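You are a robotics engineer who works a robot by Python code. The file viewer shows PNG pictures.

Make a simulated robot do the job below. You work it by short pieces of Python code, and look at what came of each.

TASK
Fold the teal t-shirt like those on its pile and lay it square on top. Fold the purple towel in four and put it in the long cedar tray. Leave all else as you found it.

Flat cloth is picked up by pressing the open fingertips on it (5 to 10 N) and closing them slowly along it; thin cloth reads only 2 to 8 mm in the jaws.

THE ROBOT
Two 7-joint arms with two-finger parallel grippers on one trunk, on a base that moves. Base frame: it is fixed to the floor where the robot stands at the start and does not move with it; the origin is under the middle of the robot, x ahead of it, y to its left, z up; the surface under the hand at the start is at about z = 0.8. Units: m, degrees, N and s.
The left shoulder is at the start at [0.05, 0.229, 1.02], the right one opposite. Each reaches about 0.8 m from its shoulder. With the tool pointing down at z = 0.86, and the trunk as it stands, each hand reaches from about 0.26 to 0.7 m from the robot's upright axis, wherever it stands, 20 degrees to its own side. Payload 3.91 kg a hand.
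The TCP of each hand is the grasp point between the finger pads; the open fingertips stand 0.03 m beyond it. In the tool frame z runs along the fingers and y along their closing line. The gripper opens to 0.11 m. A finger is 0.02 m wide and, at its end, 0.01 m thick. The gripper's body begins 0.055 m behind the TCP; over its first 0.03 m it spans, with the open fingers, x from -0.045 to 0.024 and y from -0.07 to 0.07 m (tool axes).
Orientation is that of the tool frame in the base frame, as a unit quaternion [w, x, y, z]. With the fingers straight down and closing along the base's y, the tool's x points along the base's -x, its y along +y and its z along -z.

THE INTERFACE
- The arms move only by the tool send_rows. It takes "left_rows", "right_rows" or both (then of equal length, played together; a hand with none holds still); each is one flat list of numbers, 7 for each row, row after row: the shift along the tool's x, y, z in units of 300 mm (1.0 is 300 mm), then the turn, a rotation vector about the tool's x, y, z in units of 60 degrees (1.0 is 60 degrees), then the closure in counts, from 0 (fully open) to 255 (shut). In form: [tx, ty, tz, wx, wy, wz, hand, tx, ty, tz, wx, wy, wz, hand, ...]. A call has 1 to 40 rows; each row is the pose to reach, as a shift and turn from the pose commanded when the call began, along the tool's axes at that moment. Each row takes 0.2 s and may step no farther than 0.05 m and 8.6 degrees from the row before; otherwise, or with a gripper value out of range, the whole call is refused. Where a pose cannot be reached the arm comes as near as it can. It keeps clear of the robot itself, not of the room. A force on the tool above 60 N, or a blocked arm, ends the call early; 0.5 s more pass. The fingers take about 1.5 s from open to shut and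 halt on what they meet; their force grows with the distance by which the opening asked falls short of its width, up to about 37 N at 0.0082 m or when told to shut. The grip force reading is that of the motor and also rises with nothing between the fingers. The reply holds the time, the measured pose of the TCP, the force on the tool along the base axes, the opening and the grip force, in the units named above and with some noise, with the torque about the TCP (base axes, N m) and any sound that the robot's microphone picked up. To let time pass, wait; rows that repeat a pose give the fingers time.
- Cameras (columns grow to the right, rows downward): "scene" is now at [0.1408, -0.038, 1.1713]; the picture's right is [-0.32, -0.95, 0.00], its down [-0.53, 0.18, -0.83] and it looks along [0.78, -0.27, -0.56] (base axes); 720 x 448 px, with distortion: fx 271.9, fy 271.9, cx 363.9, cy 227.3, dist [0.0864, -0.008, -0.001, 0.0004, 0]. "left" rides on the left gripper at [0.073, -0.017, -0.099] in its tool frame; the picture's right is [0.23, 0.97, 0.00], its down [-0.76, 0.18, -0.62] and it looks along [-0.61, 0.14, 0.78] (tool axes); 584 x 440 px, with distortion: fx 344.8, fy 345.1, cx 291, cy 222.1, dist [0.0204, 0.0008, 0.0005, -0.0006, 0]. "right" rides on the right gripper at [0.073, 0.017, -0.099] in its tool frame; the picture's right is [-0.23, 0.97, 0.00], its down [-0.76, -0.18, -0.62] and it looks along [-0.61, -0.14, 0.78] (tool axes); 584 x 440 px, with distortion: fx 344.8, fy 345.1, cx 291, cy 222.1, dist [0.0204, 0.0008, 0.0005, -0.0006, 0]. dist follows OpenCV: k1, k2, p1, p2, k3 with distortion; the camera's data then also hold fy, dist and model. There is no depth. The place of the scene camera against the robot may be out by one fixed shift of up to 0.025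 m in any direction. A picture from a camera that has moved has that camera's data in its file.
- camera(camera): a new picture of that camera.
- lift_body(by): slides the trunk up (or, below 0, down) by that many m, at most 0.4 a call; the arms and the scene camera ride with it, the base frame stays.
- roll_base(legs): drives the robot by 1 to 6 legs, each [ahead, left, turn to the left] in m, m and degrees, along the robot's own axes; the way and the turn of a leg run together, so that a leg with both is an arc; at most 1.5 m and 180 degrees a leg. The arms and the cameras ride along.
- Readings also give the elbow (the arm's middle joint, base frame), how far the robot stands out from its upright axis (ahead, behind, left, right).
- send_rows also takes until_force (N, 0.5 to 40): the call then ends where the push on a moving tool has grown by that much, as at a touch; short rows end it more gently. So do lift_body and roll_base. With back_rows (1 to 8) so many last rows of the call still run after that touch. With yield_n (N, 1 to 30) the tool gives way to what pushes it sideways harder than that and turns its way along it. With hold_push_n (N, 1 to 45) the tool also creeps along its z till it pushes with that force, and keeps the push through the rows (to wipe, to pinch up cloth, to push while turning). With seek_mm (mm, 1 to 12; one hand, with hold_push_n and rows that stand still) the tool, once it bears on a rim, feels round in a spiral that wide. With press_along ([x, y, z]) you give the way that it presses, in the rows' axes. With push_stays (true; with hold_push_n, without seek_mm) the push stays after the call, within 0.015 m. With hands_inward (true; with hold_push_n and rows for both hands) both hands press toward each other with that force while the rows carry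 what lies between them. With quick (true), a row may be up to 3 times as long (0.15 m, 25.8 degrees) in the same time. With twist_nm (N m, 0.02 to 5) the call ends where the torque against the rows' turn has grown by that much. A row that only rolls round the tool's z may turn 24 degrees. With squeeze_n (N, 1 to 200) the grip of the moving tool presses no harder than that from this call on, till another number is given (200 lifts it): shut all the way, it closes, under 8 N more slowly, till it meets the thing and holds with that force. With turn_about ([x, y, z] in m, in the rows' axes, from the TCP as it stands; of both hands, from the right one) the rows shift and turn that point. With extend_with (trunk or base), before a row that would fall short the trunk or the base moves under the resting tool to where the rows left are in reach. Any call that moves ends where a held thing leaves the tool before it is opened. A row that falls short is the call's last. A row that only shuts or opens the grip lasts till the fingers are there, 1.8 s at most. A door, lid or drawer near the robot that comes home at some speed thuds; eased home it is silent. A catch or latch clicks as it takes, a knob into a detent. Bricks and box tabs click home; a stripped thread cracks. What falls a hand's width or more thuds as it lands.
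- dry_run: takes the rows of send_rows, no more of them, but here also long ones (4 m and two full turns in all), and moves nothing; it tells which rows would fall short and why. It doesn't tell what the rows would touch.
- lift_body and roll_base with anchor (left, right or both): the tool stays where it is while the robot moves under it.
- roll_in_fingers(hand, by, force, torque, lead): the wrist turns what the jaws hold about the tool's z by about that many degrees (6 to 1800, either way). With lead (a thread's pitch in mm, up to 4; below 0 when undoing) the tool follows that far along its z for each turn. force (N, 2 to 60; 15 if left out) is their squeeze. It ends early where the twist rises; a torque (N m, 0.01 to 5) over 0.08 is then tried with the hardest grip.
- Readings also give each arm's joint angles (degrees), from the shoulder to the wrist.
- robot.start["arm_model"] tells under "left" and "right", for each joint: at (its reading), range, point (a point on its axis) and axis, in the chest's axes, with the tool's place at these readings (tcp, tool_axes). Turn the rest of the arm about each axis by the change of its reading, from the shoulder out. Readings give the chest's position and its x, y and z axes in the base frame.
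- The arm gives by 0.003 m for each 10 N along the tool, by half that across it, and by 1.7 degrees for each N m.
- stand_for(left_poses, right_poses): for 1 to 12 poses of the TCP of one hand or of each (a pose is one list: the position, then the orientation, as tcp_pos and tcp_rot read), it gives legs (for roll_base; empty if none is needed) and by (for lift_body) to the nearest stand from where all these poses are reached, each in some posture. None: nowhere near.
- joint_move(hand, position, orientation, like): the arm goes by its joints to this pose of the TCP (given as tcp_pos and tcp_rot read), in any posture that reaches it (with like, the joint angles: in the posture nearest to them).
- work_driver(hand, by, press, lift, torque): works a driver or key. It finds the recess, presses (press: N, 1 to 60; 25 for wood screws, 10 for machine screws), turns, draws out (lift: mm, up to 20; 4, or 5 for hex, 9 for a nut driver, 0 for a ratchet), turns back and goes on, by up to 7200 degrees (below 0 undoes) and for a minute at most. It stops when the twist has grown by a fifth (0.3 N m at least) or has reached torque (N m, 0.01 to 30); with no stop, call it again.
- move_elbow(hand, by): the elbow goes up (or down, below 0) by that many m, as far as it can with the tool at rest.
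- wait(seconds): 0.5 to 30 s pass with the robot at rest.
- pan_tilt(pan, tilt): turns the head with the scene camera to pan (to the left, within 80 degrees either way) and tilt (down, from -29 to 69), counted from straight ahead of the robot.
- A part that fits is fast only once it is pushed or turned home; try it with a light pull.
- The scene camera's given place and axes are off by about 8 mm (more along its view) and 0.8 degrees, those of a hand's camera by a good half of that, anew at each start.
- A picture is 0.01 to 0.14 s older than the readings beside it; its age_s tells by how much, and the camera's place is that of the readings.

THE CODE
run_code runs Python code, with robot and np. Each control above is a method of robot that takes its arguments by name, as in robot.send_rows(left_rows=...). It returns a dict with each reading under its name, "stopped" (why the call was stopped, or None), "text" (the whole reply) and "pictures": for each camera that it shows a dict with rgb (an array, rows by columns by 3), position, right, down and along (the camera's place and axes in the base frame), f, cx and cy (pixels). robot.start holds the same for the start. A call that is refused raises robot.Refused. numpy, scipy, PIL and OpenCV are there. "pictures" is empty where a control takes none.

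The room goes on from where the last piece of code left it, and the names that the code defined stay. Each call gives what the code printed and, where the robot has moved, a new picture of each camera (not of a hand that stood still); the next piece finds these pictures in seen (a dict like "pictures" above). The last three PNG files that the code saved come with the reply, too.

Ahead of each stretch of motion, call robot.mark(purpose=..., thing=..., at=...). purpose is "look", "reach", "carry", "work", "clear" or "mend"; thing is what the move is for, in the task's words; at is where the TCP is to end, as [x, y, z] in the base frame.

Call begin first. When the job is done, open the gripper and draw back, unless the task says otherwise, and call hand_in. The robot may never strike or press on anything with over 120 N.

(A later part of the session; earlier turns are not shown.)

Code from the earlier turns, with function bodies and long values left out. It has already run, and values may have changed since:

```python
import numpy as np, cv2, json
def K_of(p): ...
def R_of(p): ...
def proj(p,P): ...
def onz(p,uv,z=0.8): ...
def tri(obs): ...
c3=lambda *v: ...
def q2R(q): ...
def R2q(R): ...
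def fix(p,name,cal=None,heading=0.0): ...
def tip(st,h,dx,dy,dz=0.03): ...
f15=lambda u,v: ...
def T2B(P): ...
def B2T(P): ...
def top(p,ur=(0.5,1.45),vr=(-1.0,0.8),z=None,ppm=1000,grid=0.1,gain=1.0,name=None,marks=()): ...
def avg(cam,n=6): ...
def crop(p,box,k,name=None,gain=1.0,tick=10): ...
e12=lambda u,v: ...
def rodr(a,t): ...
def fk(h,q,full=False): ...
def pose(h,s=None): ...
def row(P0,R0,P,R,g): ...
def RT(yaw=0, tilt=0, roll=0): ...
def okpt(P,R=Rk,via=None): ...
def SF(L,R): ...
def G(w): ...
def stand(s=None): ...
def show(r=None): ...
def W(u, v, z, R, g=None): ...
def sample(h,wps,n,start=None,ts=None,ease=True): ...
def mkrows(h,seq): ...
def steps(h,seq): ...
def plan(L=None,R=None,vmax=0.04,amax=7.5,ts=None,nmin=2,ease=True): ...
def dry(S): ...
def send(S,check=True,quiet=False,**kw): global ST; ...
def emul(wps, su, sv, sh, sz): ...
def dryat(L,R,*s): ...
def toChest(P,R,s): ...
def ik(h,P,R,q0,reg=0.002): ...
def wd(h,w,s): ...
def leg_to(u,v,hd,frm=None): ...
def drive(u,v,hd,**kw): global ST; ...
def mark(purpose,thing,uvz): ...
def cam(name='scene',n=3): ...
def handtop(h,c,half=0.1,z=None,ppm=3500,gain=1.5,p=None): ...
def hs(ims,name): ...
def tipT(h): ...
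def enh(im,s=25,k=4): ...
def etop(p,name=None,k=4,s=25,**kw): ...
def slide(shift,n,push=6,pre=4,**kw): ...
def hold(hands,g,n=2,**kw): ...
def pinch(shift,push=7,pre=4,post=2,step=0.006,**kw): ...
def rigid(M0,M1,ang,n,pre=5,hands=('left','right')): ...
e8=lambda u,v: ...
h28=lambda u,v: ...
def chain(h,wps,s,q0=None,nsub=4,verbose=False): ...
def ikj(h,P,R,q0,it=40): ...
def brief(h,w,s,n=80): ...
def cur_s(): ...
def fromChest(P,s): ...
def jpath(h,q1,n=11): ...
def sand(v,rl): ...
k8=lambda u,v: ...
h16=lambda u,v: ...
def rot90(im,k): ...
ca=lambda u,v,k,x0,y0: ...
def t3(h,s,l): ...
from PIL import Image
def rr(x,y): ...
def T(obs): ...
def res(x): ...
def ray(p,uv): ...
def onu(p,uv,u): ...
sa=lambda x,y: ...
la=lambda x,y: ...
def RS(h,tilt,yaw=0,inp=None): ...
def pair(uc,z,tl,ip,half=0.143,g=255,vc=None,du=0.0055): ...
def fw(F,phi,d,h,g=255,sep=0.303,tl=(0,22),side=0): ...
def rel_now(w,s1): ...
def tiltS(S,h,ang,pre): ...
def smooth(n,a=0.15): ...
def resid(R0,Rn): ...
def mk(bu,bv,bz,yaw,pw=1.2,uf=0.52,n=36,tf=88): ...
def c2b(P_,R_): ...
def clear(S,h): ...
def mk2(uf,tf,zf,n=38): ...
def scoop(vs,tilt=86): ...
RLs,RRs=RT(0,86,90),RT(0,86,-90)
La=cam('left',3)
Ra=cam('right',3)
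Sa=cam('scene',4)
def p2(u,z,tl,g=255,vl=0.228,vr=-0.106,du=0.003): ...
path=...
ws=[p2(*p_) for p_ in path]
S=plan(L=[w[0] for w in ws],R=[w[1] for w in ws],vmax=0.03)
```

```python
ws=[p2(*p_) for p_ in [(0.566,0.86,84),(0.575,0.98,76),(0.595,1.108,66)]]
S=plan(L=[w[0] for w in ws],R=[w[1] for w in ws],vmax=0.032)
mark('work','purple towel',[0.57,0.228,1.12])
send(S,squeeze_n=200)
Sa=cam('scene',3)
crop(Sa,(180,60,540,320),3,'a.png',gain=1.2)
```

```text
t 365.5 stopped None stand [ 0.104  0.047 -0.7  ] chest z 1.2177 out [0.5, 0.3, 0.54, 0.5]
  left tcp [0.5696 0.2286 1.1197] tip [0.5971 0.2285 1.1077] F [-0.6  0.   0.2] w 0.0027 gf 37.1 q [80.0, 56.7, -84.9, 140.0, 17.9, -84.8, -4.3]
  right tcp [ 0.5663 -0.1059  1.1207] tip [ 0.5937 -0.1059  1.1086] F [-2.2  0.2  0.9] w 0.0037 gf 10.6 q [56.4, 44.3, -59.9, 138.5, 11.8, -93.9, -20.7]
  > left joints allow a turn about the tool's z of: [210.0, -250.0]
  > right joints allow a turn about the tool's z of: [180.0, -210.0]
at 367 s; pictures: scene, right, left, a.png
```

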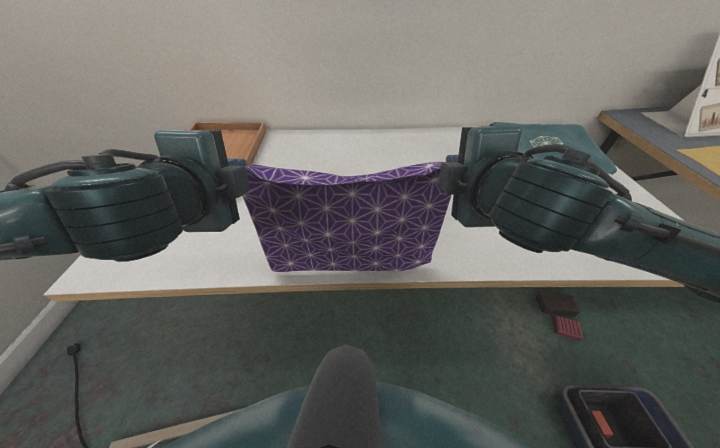

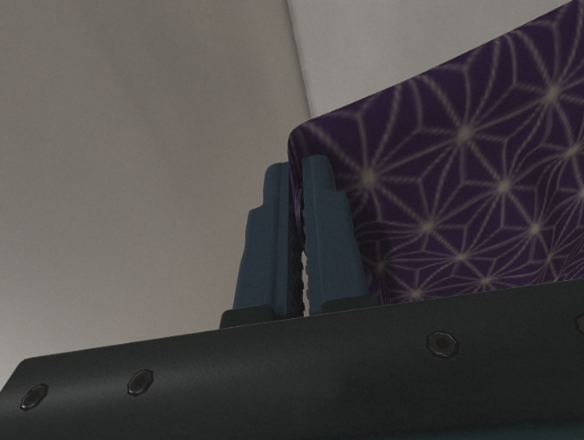

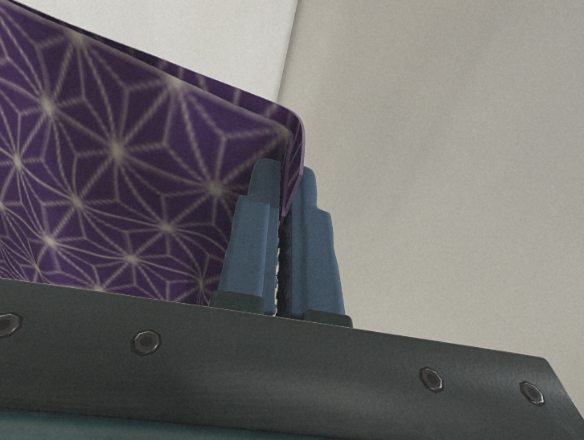

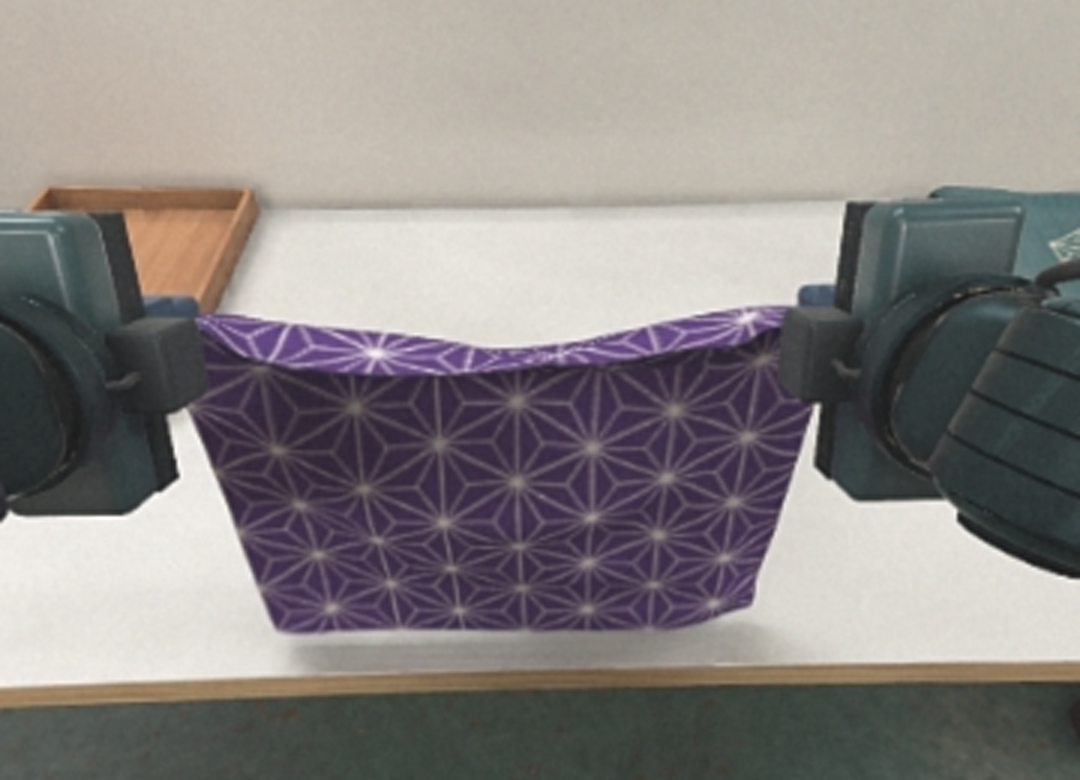

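```python
ws=[p2(*p_) for p_ in [(0.655,1.082,65),(0.725,1.045,63),(0.785,0.985,60),(0.84,0.917,57)]]
S=plan(L=[w[0] for w in ws],R=[w[1] for w in ws],vmax=0.022)
mark('work','purple towel',[0.818,0.228,0.933])
send(S)
Sa=cam('scene',4)
top(Sa,ur=(0.55,1.0),vr=(-0.2,0.33),ppm=1800,grid=0.05,name='c.png',gain=1.2,z=0.805)
```

```text
t 371.7 stopped None stand [ 0.104  0.047 -0.7  ] chest z 1.2183 out [0.74, 0.3, 0.41, 0.39]
  left tcp [0.8175 0.2289 0.9323] tip [0.8427 0.2289 0.9159] F [-0.6  0.   0.5] w 0.0027 gf 36.8 q [70.4, 26.9, -90.6, 64.5, 20.9, -39.9, -15.4]
  right tcp [ 0.8112 -0.1075  0.9318] tip [ 0.8363 -0.1077  0.9154] F [-2.   0.1  1.3] w 0.0037 gf 10.7 q [57.2, 20.4, -65.1, 63.9, 12.4, -45.9, -32.3]
  > left joints allow a turn about the tool's z of: [200.0, -270.0]
  > right joints allow a turn about the tool's z of: [220.0, -200.0]
at 372 s; pictures: scene, right, left, c.png
```

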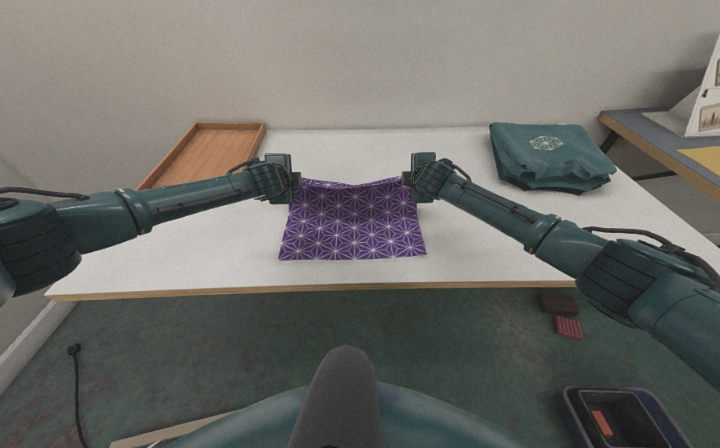

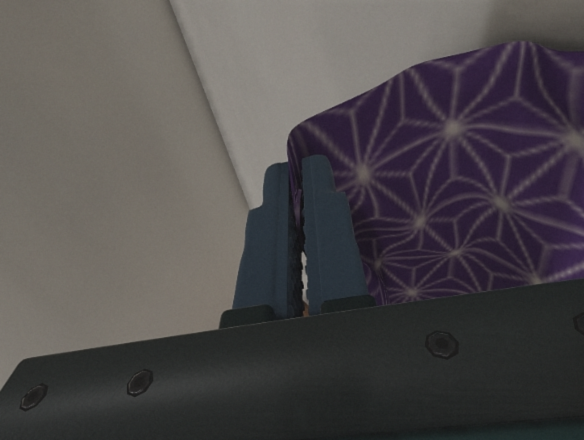

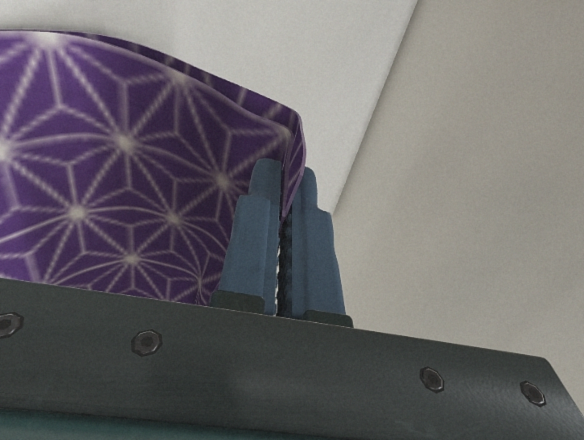

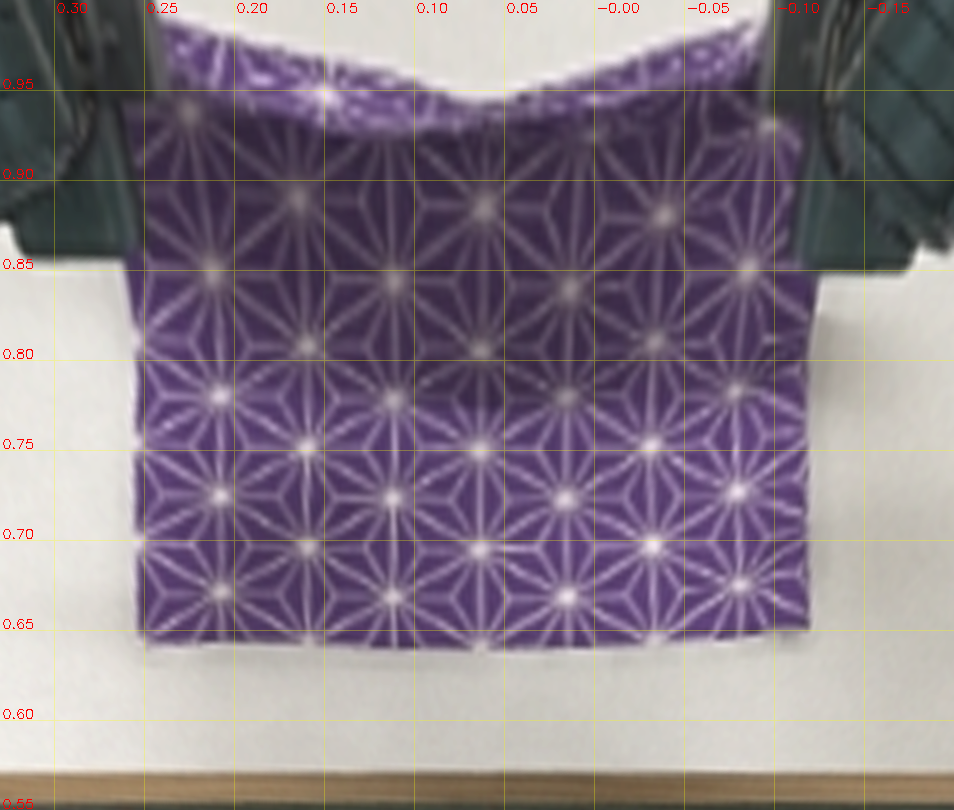

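```python
ws=[p2(*p_,vl=0.228,vr=-0.107,du=du) for p_,du in [((0.812,0.902,55),0.001),((0.765,0.868,50),-0.001),((0.72,0.840,46),-0.002),((0.690,0.823,43),-0.002)]]
S=plan(L=[w[0] for w in ws],R=[w[1] for w in ws],vmax=0.018)
print(clear(S,'left'),clear(S,'right'))
mark('work','purple towel',[0.668,0.228,0.845])
send(S)
Sa=cam('scene',4)
top(Sa,ur=(0.55,1.0),vr=(-0.2,0.33),ppm=1800,grid=0.05,name='c.png',gain=1.2,z=0.808)
```

```text
0.013 0.013
t 375.5 stopped None stand [ 0.104  0.047 -0.7  ] chest z 1.2182 out [0.6, 0.3, 0.47, 0.45]
  left tcp [0.6675 0.2286 0.846 ] tip [0.6879 0.2287 0.824 ] F [-0.1 -0.1  0.3] w 0.0027 gf 37.1 q [61.4, 39.3, -93.8, 92.4, 20.0, -54.4, -8.6]
  right tcp [ 0.6705 -0.1071  0.8456] tip [ 0.691  -0.1071  0.8237] F [-1.3 -0.1  1.1] w 0.0037 gf 11.0 q [44.1, 32.1, -68.5, 89.8, 14.2, -60.2, -26.1]
  > left joints allow a turn about the tool's z of: [200.0, -250.0]
  > right joints allow a turn about the tool's z of: [170.0, -200.0]
at 375 s; pictures: scene, right, left, c.png
```

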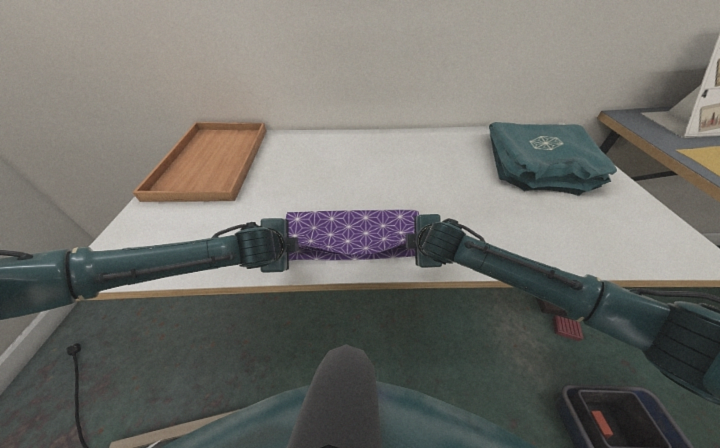

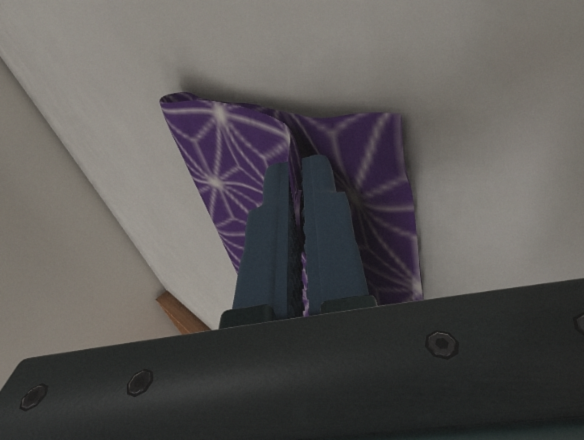

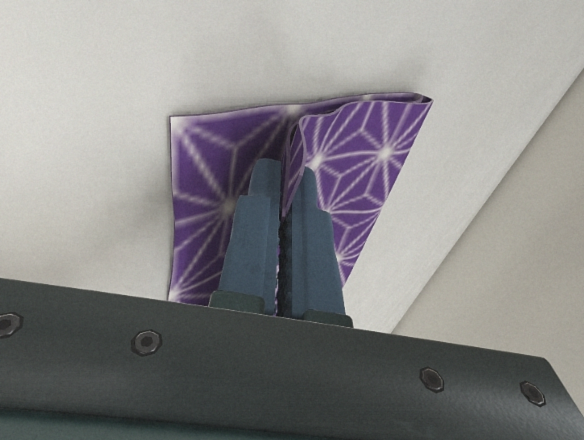

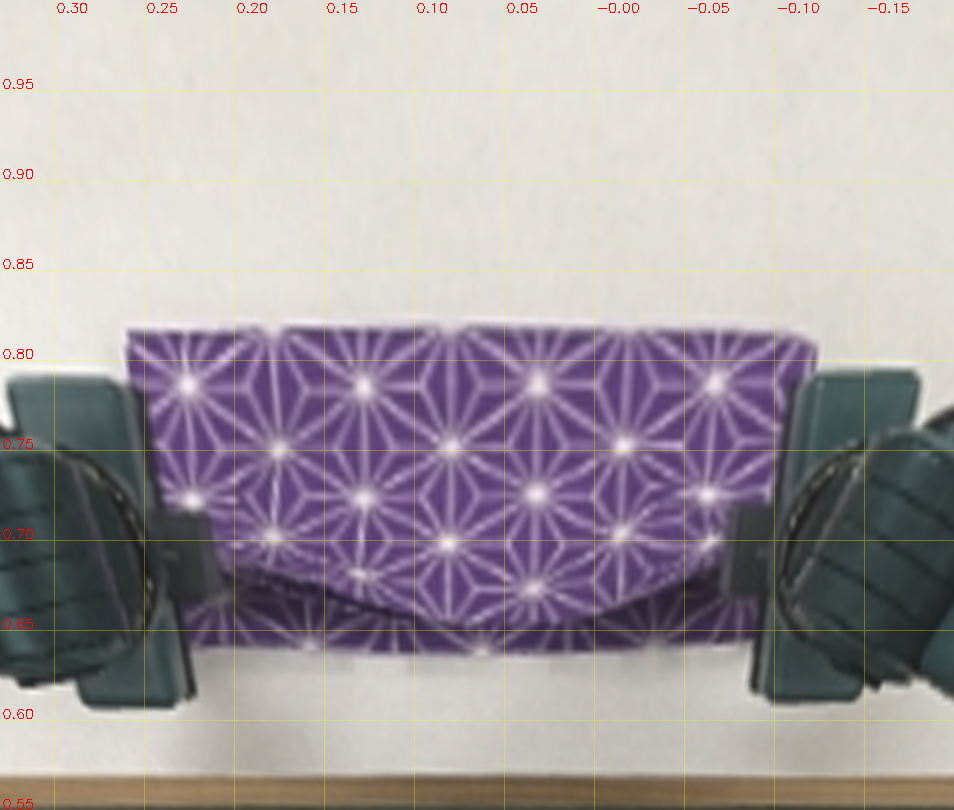

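```python
La=cam('left',1); Ra=cam('right',1)
print(np.round(B2T(np.array(onz(La,(171,116),0.804)).ravel()),3),np.round(B2T(np.array(onz(Ra,(401,114),0.804)).ravel()),3))
g_=G(0.021)
a1,b1=p2(0.686,0.822,43,255,vl=0.228,vr=-0.107,du=-0.002); a2,b2=p2(0.683,0.822,43,255,vl=0.228,vr=-0.107,du=-0.002)
S={'left':[a1,a2,(a2[0],a2[1],g_)],'right':[b1,b2,(b2[0],b2[1],g_)]}
mark('work','purple towel',[0.661,0.228,0.844])
send(S,quiet=True)
S=plan(L=[W(0.652,0.229,0.833,RT(0,43,90),g_),W(0.630,0.232,0.862,RT(0,40,90),G(0.03)),W(0.64,0.235,0.915,RT(0,32,105),G(0.06))],
       R=[W(0.656,-0.108,0.833,RT(0,43,-90),g_),W(0.630,-0.118,0.865,RT(0,42,-90),G(0.03)),W(0.54,-0.25,1.0,RT(0,42,-80),G(0.08))],vmax=0.03)
mark('clear','purple towel',[0.624,0.235,0.94])
send(S)
Sa=cam('scene',4)
top(Sa,ur=(0.55,1.0),vr=(-0.2,0.33),ppm=1800,grid=0.05,name='c.png',gain=1.2,z=0.808)
```

```text
[0.648 0.252 0.804] [ 0.657 -0.129  0.804]
t 380.1 stopped None stand [ 0.104  0.047 -0.7  ] chest z 1.2186 out [0.57, 0.3, 0.5, 0.6]
  left tcp [0.6234 0.2344 0.941 ] tip [0.6394 0.2344 0.9156] F [-0.3  0.   0.3] w 0.0598 gf 0.2 q [75.5, 47.2, -94.0, 108.8, 44.5, -67.4, -32.1]
  right tcp [ 0.52   -0.249   1.0225] tip [ 0.5401 -0.249   1.0003] F [-1.4  0.1  1.1] w 0.0792 gf 0.0 q [40.8, 79.7, -51.5, 137.7, 40.5, -66.3, -17.1]
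  > left joints allow a turn about the tool's z of: [170.0, -270.0]
  > right joints allow a turn about the tool's z of: [260.0, -160.0]
at 380 s; pictures: scene, right, left, c.png
```

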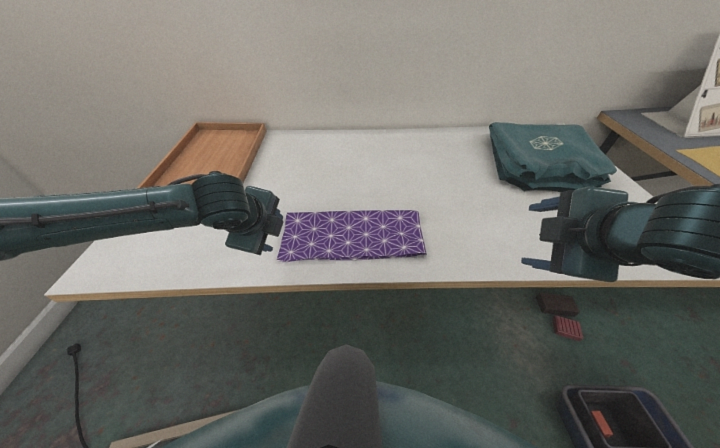

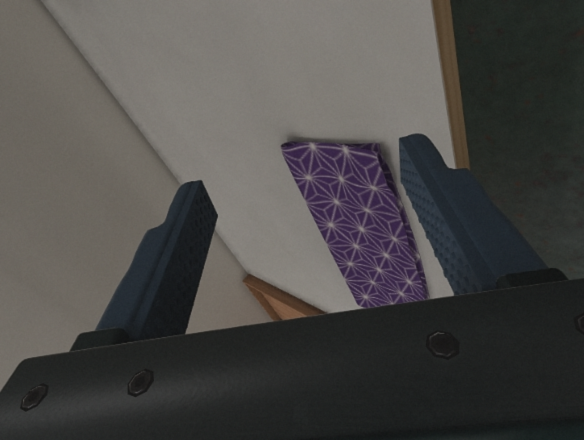

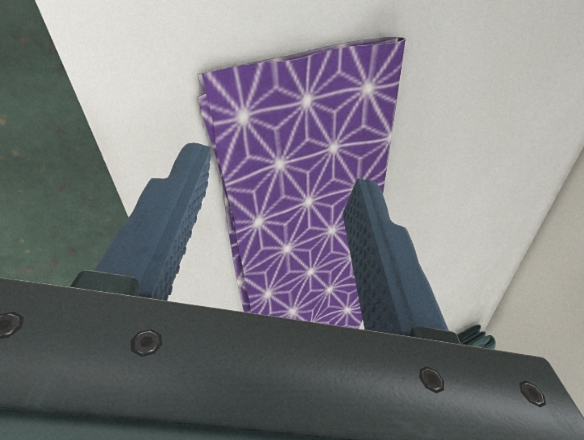

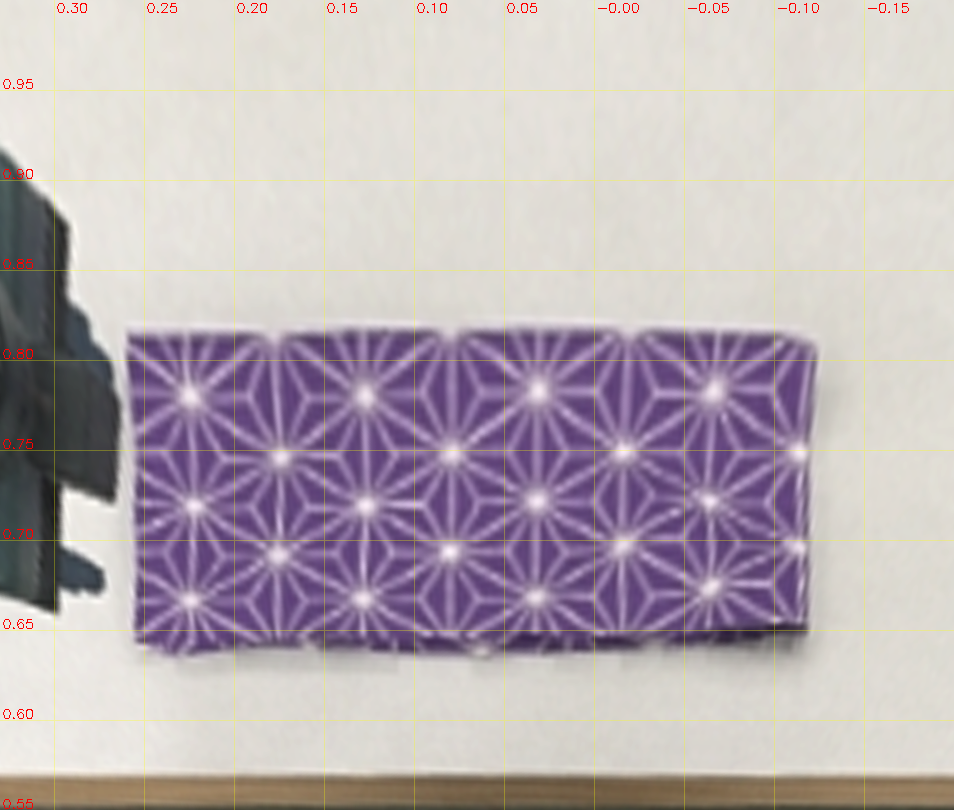

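```python
go=G(0.108)
S=plan(L=[W(0.70,0.13,0.88,RT(0,24,155),go),W(0.728,0.072,0.845,RT(0,20,178),go),W(0.73,0.068,0.816,RT(0,20,180),go)],vmax=0.03,amax=8)
print(len(S['left']))
mark('reach','purple towel',[0.72,0.068,0.844])
send(S)
def turn_rows(f0,f1,n,pre,z):
    rows=[]
    for f in np.r_[[f0]*pre,f0+(f1-f0)*smooth(n,0.25)]:
        rows.append(W(0.73+(0.71-0.73)*f**2,0.068+(0.23-0.068)*f,z,RT(90*f,20*(1-f),180),go))
    return {'left':rows}
print(dry(turn_rows(0,1,20,2,0.81)))
```

```text
16
t 383.9 stopped None stand [ 0.104  0.047 -0.7  ] chest z 1.2186 out [0.67, 0.3, 0.3, 0.6]
  left tcp [0.7192 0.0679 0.8434] tip [0.7293 0.0679 0.8152] F [-0.1 -0.1  0.4] w 0.108 gf 0.1 q [73.8, 1.3, -102.6, 46.3, 69.3, -57.3, -124.3]
  right tcp [ 0.5202 -0.2486  1.0224] tip [ 0.5403 -0.2486  1.0002] F [-1.4  0.1  1. ] w 0.0792 gf 0.1 q [40.8, 79.6, -51.5, 137.7, 40.4, -66.4, -17.1]
  > left joints allow a turn about the tool's z of: [50.0, -310.0]
every row is in reach
at 384 s; pictures: scene, left
```

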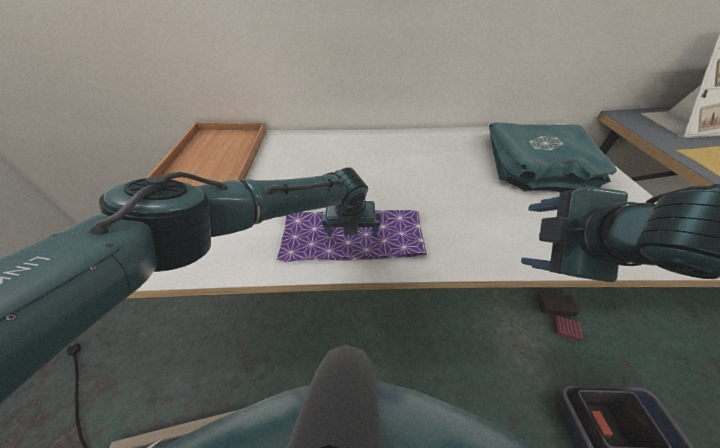

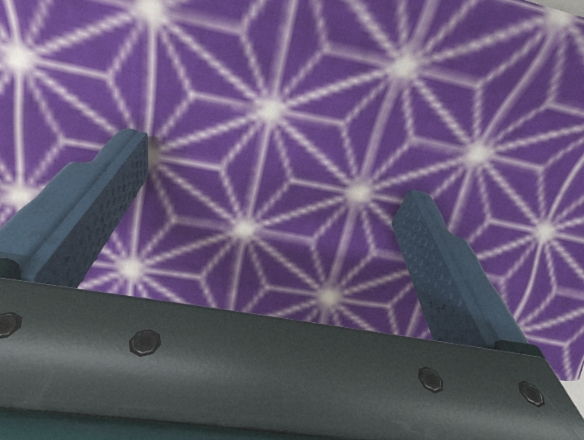

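```python
z0=tipT('left')[2]
S=turn_rows(0,0.35,9,5,z0)
mark('work','purple towel',[0.71,0.23,0.837])
send(S,hold_push_n=5)
Sa=cam('scene',3)
top(Sa,ur=(0.5,1.0),vr=(-0.15,0.4),ppm=1600,grid=0.05,name='c.png',gain=1.2,z=0.808)
```

```text
t 387.2 stopped None stand [ 0.104  0.047 -0.7  ] chest z 1.2187 out [0.67, 0.3, 0.3, 0.6]
  left tcp [0.7257 0.1203 0.8382] tip [0.7315 0.1237 0.809 ] F [ 0.1 -0.7  4.5] w 0.108 gf 0.2 q [72.1, -0.8, -97.2, 33.2, 72.6, -66.6, -107.3]
  right tcp [ 0.52   -0.2487  1.0225] tip [ 0.5402 -0.2487  1.0003] F [-1.5 -0.   1.1] w 0.0792 gf 0.0 q [40.8, 79.6, -51.5, 137.7, 40.4, -66.3, -17.1]
  > left joints allow a turn about the tool's z of: [60.0, -280.0]
at 387 s; pictures: scene, left, c.png
```

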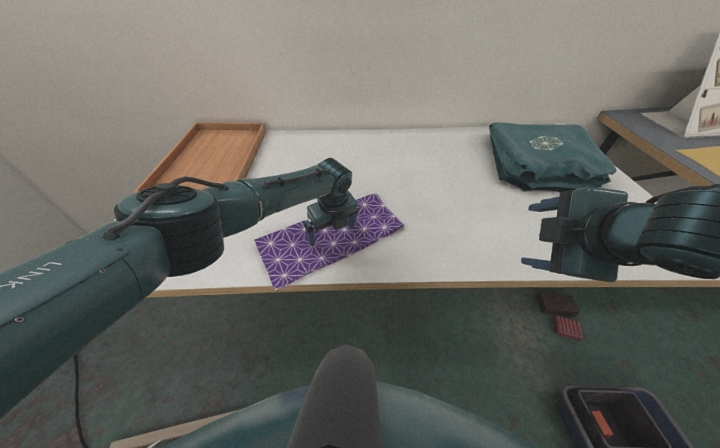

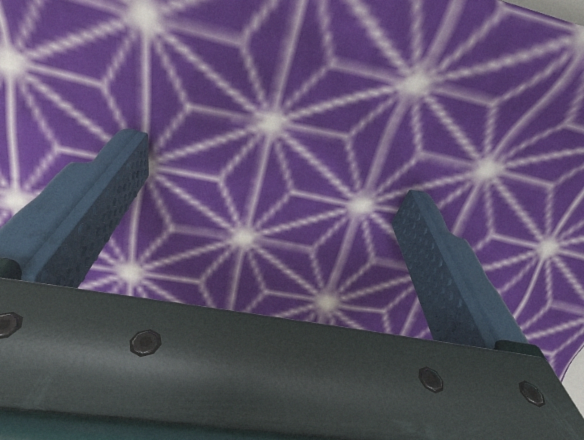

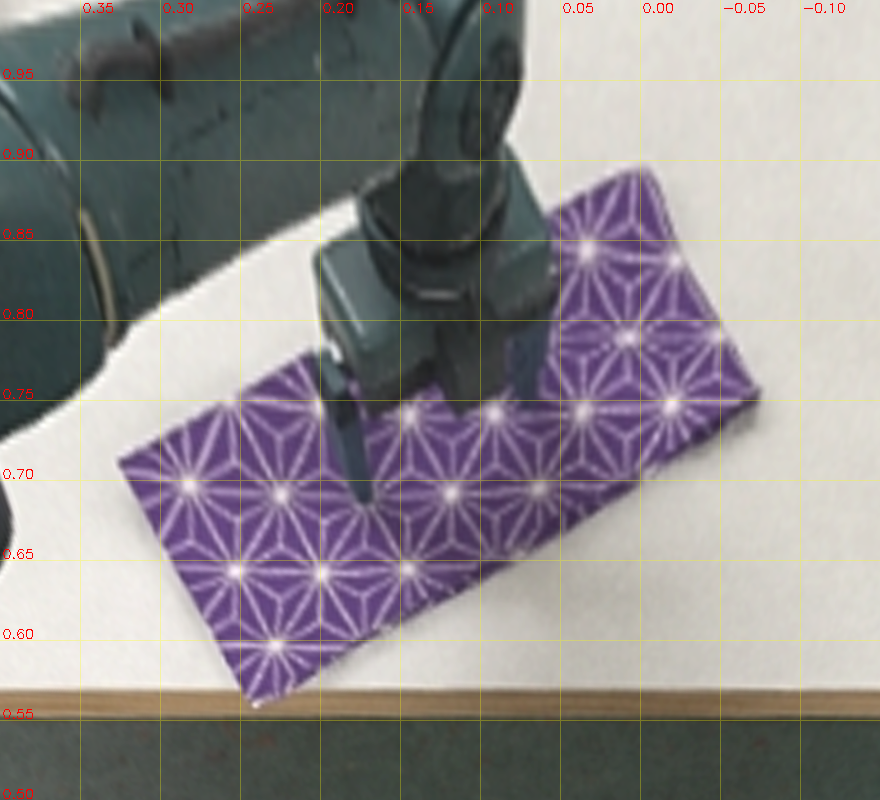

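```python
z0=tipT('left')[2]
S=turn_rows(0.35,1.0,14,2,z0)
send(S,hold_push_n=5)
Sa=cam('scene',3)
top(Sa,ur=(0.5,1.0),vr=(-0.05,0.5),ppm=1600,grid=0.05,name='c.png',gain=1.2,z=0.808)
go=G(0.10)
S=plan(L=[W(0.70,0.23,0.85,RT(0,3,90),go),W(0.60,0.23,0.895,RT(0,28,90),go),W(0.515,0.23,0.86,RT(0,60,90),go),W(0.535,0.23,0.778,RT(0,86,90),go)],vmax=0.035,amax=8)
print(len(S['left']),clear({'left':S['left'][4:]},'left'),dry(S))
```

```text
t 390.7 stopped None stand [ 0.104  0.047 -0.7  ] chest z 1.2186 out [0.67, 0.3, 0.35, 0.6]
  left tcp [0.7096 0.2306 0.8369] tip [0.7098 0.2307 0.8069] F [ 0.7 -1.4  4.7] w 0.108 gf 0.0 q [69.4, 15.3, -85.6, 39.6, 77.6, -73.8, -63.9]
  right tcp [ 0.5199 -0.2488  1.0224] tip [ 0.5401 -0.2488  1.0002] F [-1.4  0.   1. ] w 0.0792 gf 0.1 q [40.8, 79.6, -51.5, 137.7, 40.4, -66.3, -17.1]
  > left joints allow a turn about the tool's z of: [100.0, -240.0]
19 0.046 every row is in reach
at 391 s; pictures: scene, left, c.png
```

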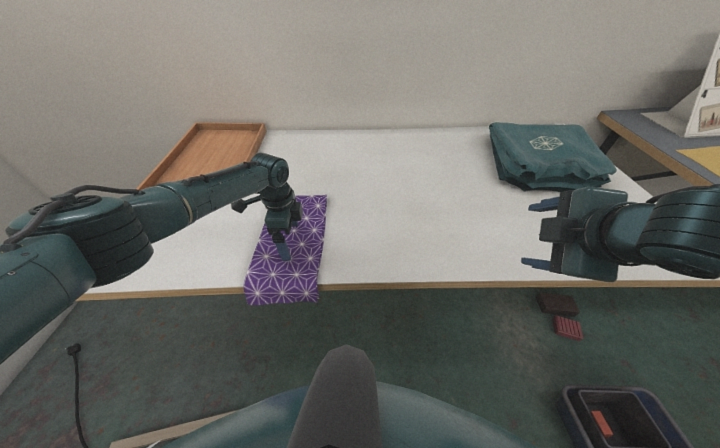

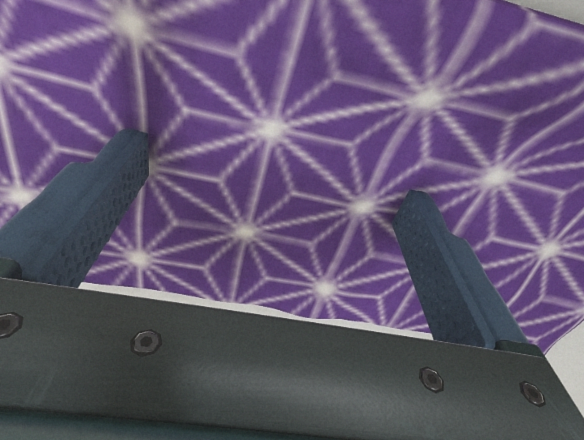

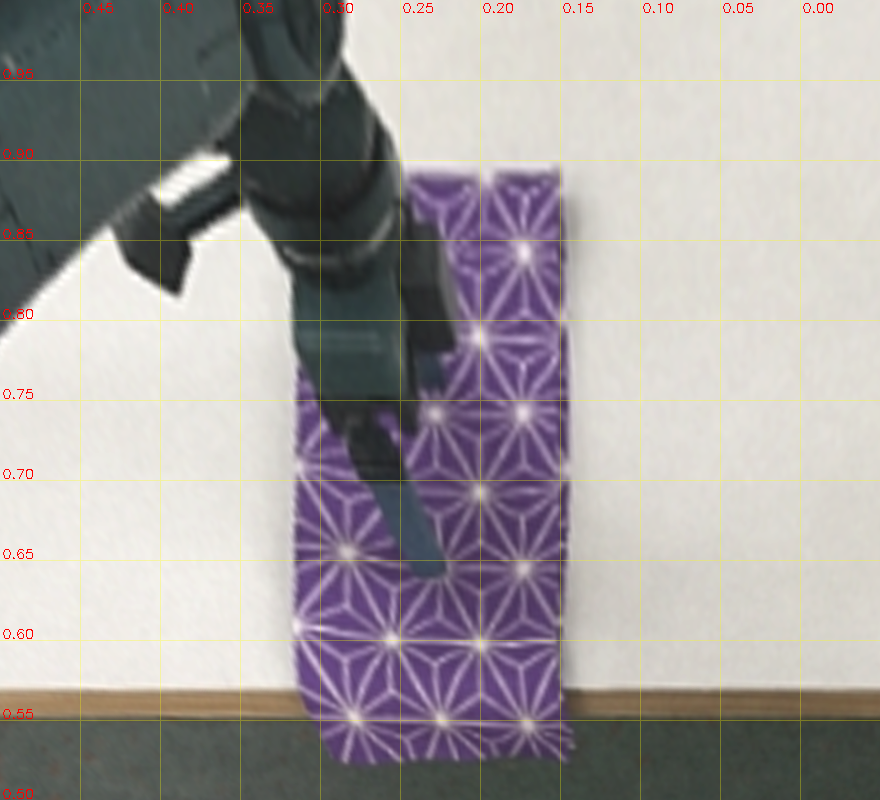

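```python
S=plan(L=[W(0.705,0.23,0.845,RT(0,2,90),go),W(0.60,0.231,0.895,RT(0,28,90),go),W(0.51,0.232,0.86,RT(0,60,90),go),W(0.525,0.232,0.778,RT(0,86,90),go)],vmax=0.035,amax=8)
mark('reach','purple towel',[0.495,0.232,0.78])
send(S)
La=cam('left',3); Sa=cam('scene',4)
crop(La,(150,0,450,300),3,'a.png',gain=1.5)
crop(Sa,(225,180,345,320),7,'c.png',gain=1.3)
```

```text
t 395.5 stopped None stand [ 0.104  0.047 -0.7  ] chest z 1.2182 out [0.48, 0.3, 0.48, 0.6]
  left tcp [0.4942 0.233  0.7798] tip [0.5241 0.2328 0.7775] F [-0.9  0.3  0.9] w 0.0989 gf 0.0 q [32.8, 38.0, -108.8, 92.2, -61.1, -85.9, 39.6]
  right tcp [ 0.5203 -0.2487  1.0224] tip [ 0.5404 -0.2486  1.0002] F [-1.4  0.   1. ] w 0.0792 gf 0.1 q [40.9, 79.6, -51.5, 137.7, 40.5, -66.4, -17.1]
  > left joints allow a turn about the tool's z of: [230.0, -140.0]
at 395 s; pictures: scene, left, a.png, c.png
```

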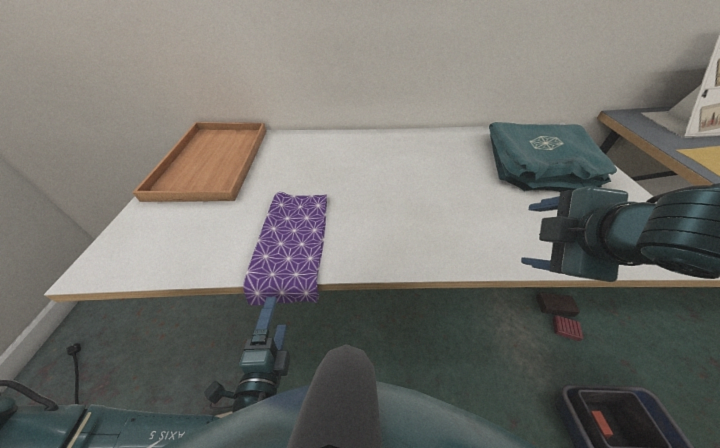

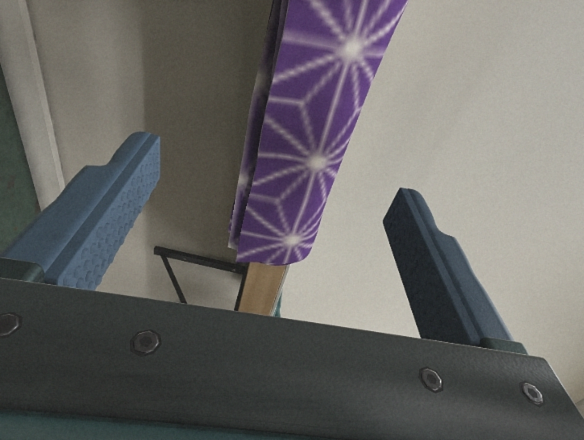

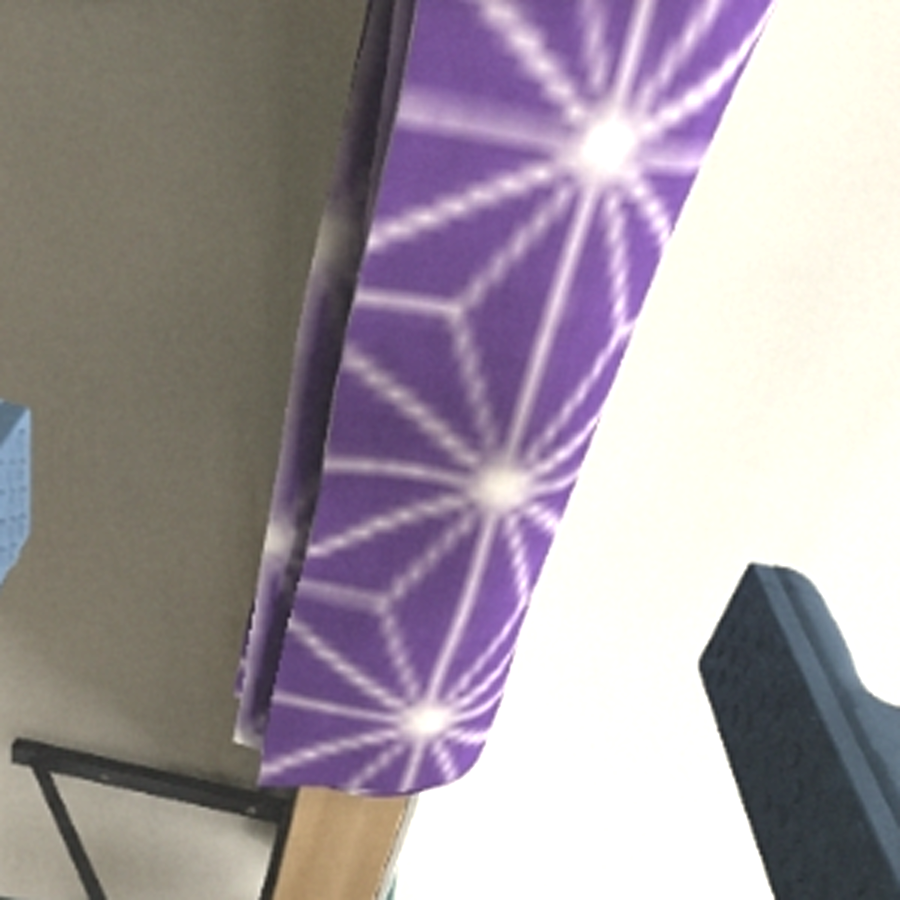

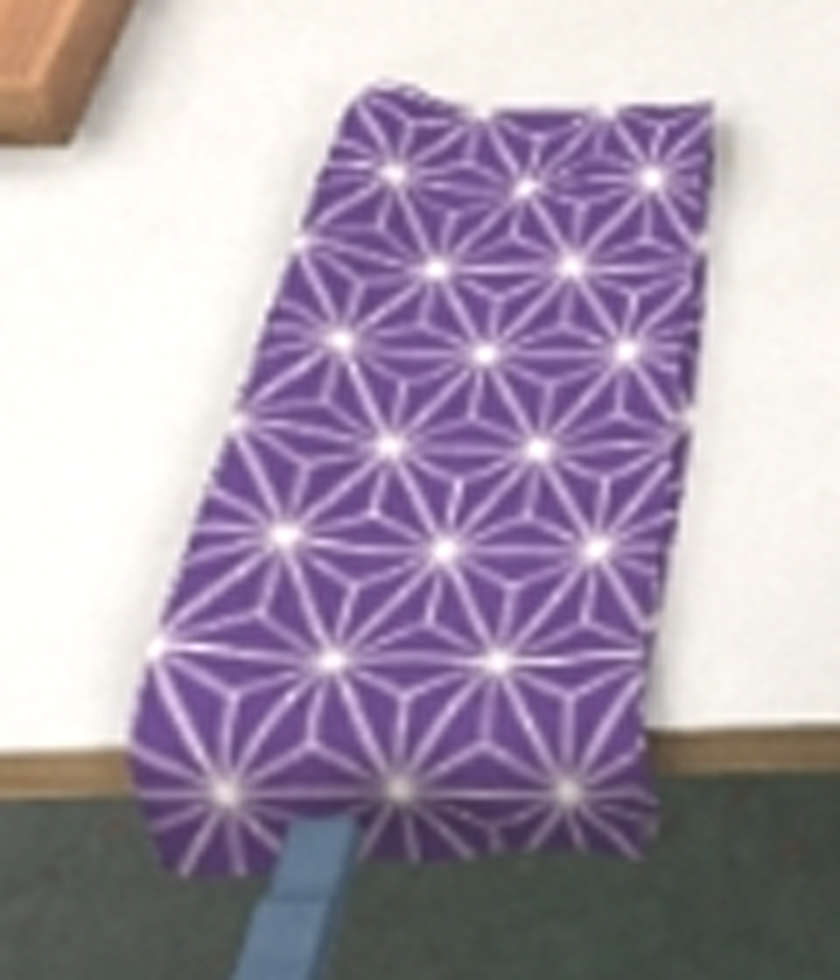

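```python
print(T([(La,(352,48)),(Sa,(225+400/7-.5,180+790/7-.5))]),T([(La,(352,48)),(Sa,(225+226/7-.5,180+793/7-.5))]),T([(La,(316.5,162)),(Sa,(225+400/7-.5,180+790/7-.5))]))
zs=[onu(La,uv,u) for uv in ((247,130),(238,180),(228,232)) for u in (0.55,0.57)]
print(zs)
zmin=min(z[2] for z in zs); print(zmin)
S=scoop({'left':0.232}); print(clear(S,'left'))
if zmin>0.748:
    mark('reach','purple towel',[0.537,0.232,0.806])
    send(S)
    La=cam('left',3); crop(La,(150,20,430,300),3,'a.png',gain=1.5)
```

```text
(array([0.571, 0.257, 0.786]), [0.0245, 0.0245]) (array([0.559, 0.283, 0.794]), [0.0012, 0.0012]) (array([0.558, 0.229, 0.794]), [0.0005, 0.0005])
[array([0.55 , 0.24 , 0.757]), array([0.57 , 0.231, 0.755]), array([0.55 , 0.212, 0.757]), array([0.57 , 0.199, 0.754]), array([0.55 , 0.176, 0.756]), array([0.57 , 0.159, 0.753])]
0.753
0.009
t 398.5 stopped None stand [ 0.104  0.047 -0.7  ] chest z 1.2185 out [0.48, 0.3, 0.48, 0.6]
  left tcp [0.5376 0.2322 0.8055] tip [0.5676 0.2324 0.8034] F [-0.9  0.2  1. ] w 0.0141 gf 6.7 q [37.1, 38.9, -105.7, 93.8, -57.4, -81.4, 37.0]
  right tcp [ 0.5202 -0.2487  1.0223] tip [ 0.5404 -0.2487  1.0001] F [-1.3 -0.1  1. ] w 0.0792 gf 0.1 q [40.8, 79.6, -51.5, 137.7, 40.4, -66.4, -17.1]
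  > left joints allow a turn about the tool's z of: [230.0, -140.0]
at 399 s; pictures: scene, left, a.png
```

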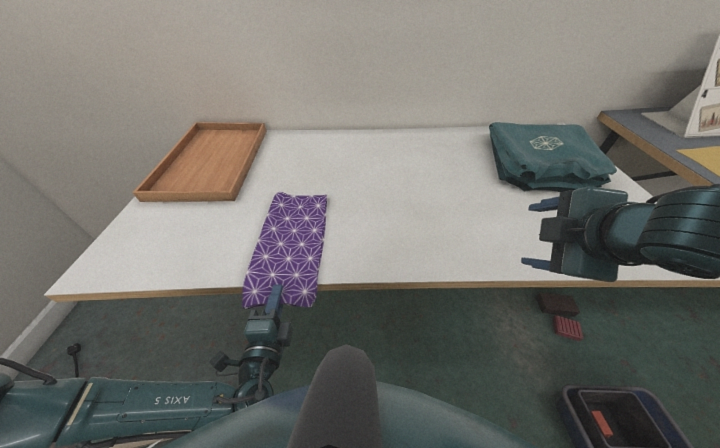

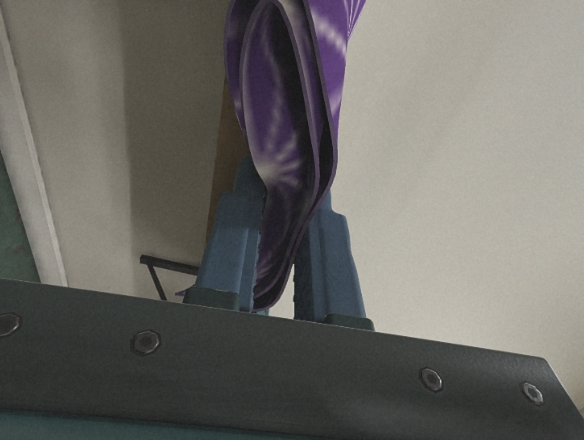

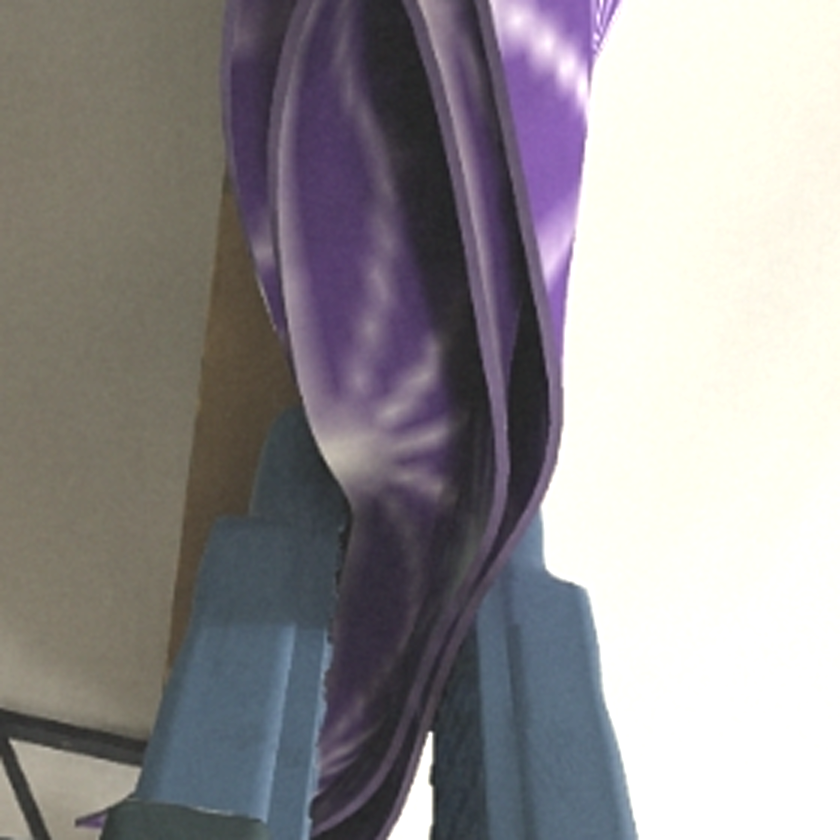

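```python
La=cam('left',8); Sa=cam('scene',6)
im=La['rgb'].astype(float)/255
im=(np.clip(im*1.8,0,1)**0.7*255).astype(np.uint8)
Image.fromarray(im[0:330,160:370]).resize((210*4,330*4),Image.LANCZOS).save('a.png')
crop(Sa,(230,260,340,330),9,'c.png',gain=1.5)
for P_ in ([0.567,0.242,0.796],[0.547,0.242,0.797],[0.527,0.242,0.799],[0.53,0.28,0.79],[0.55,0.28,0.79]):
    print(P_,np.round((np.array(proj(La,T2B(P_))).ravel()-[160,0])*4))
```

```text
[0.567, 0.242, 0.796] [433. 629.]
[0.547, 0.242, 0.797] [416. 733.]
[0.527, 0.242, 0.799] [408. 871.]
[0.53, 0.28, 0.79] [379. 330.]
[0.55, 0.28, 0.79] [421. 253.]
at 399 s; pictures: a.png, c.png
```

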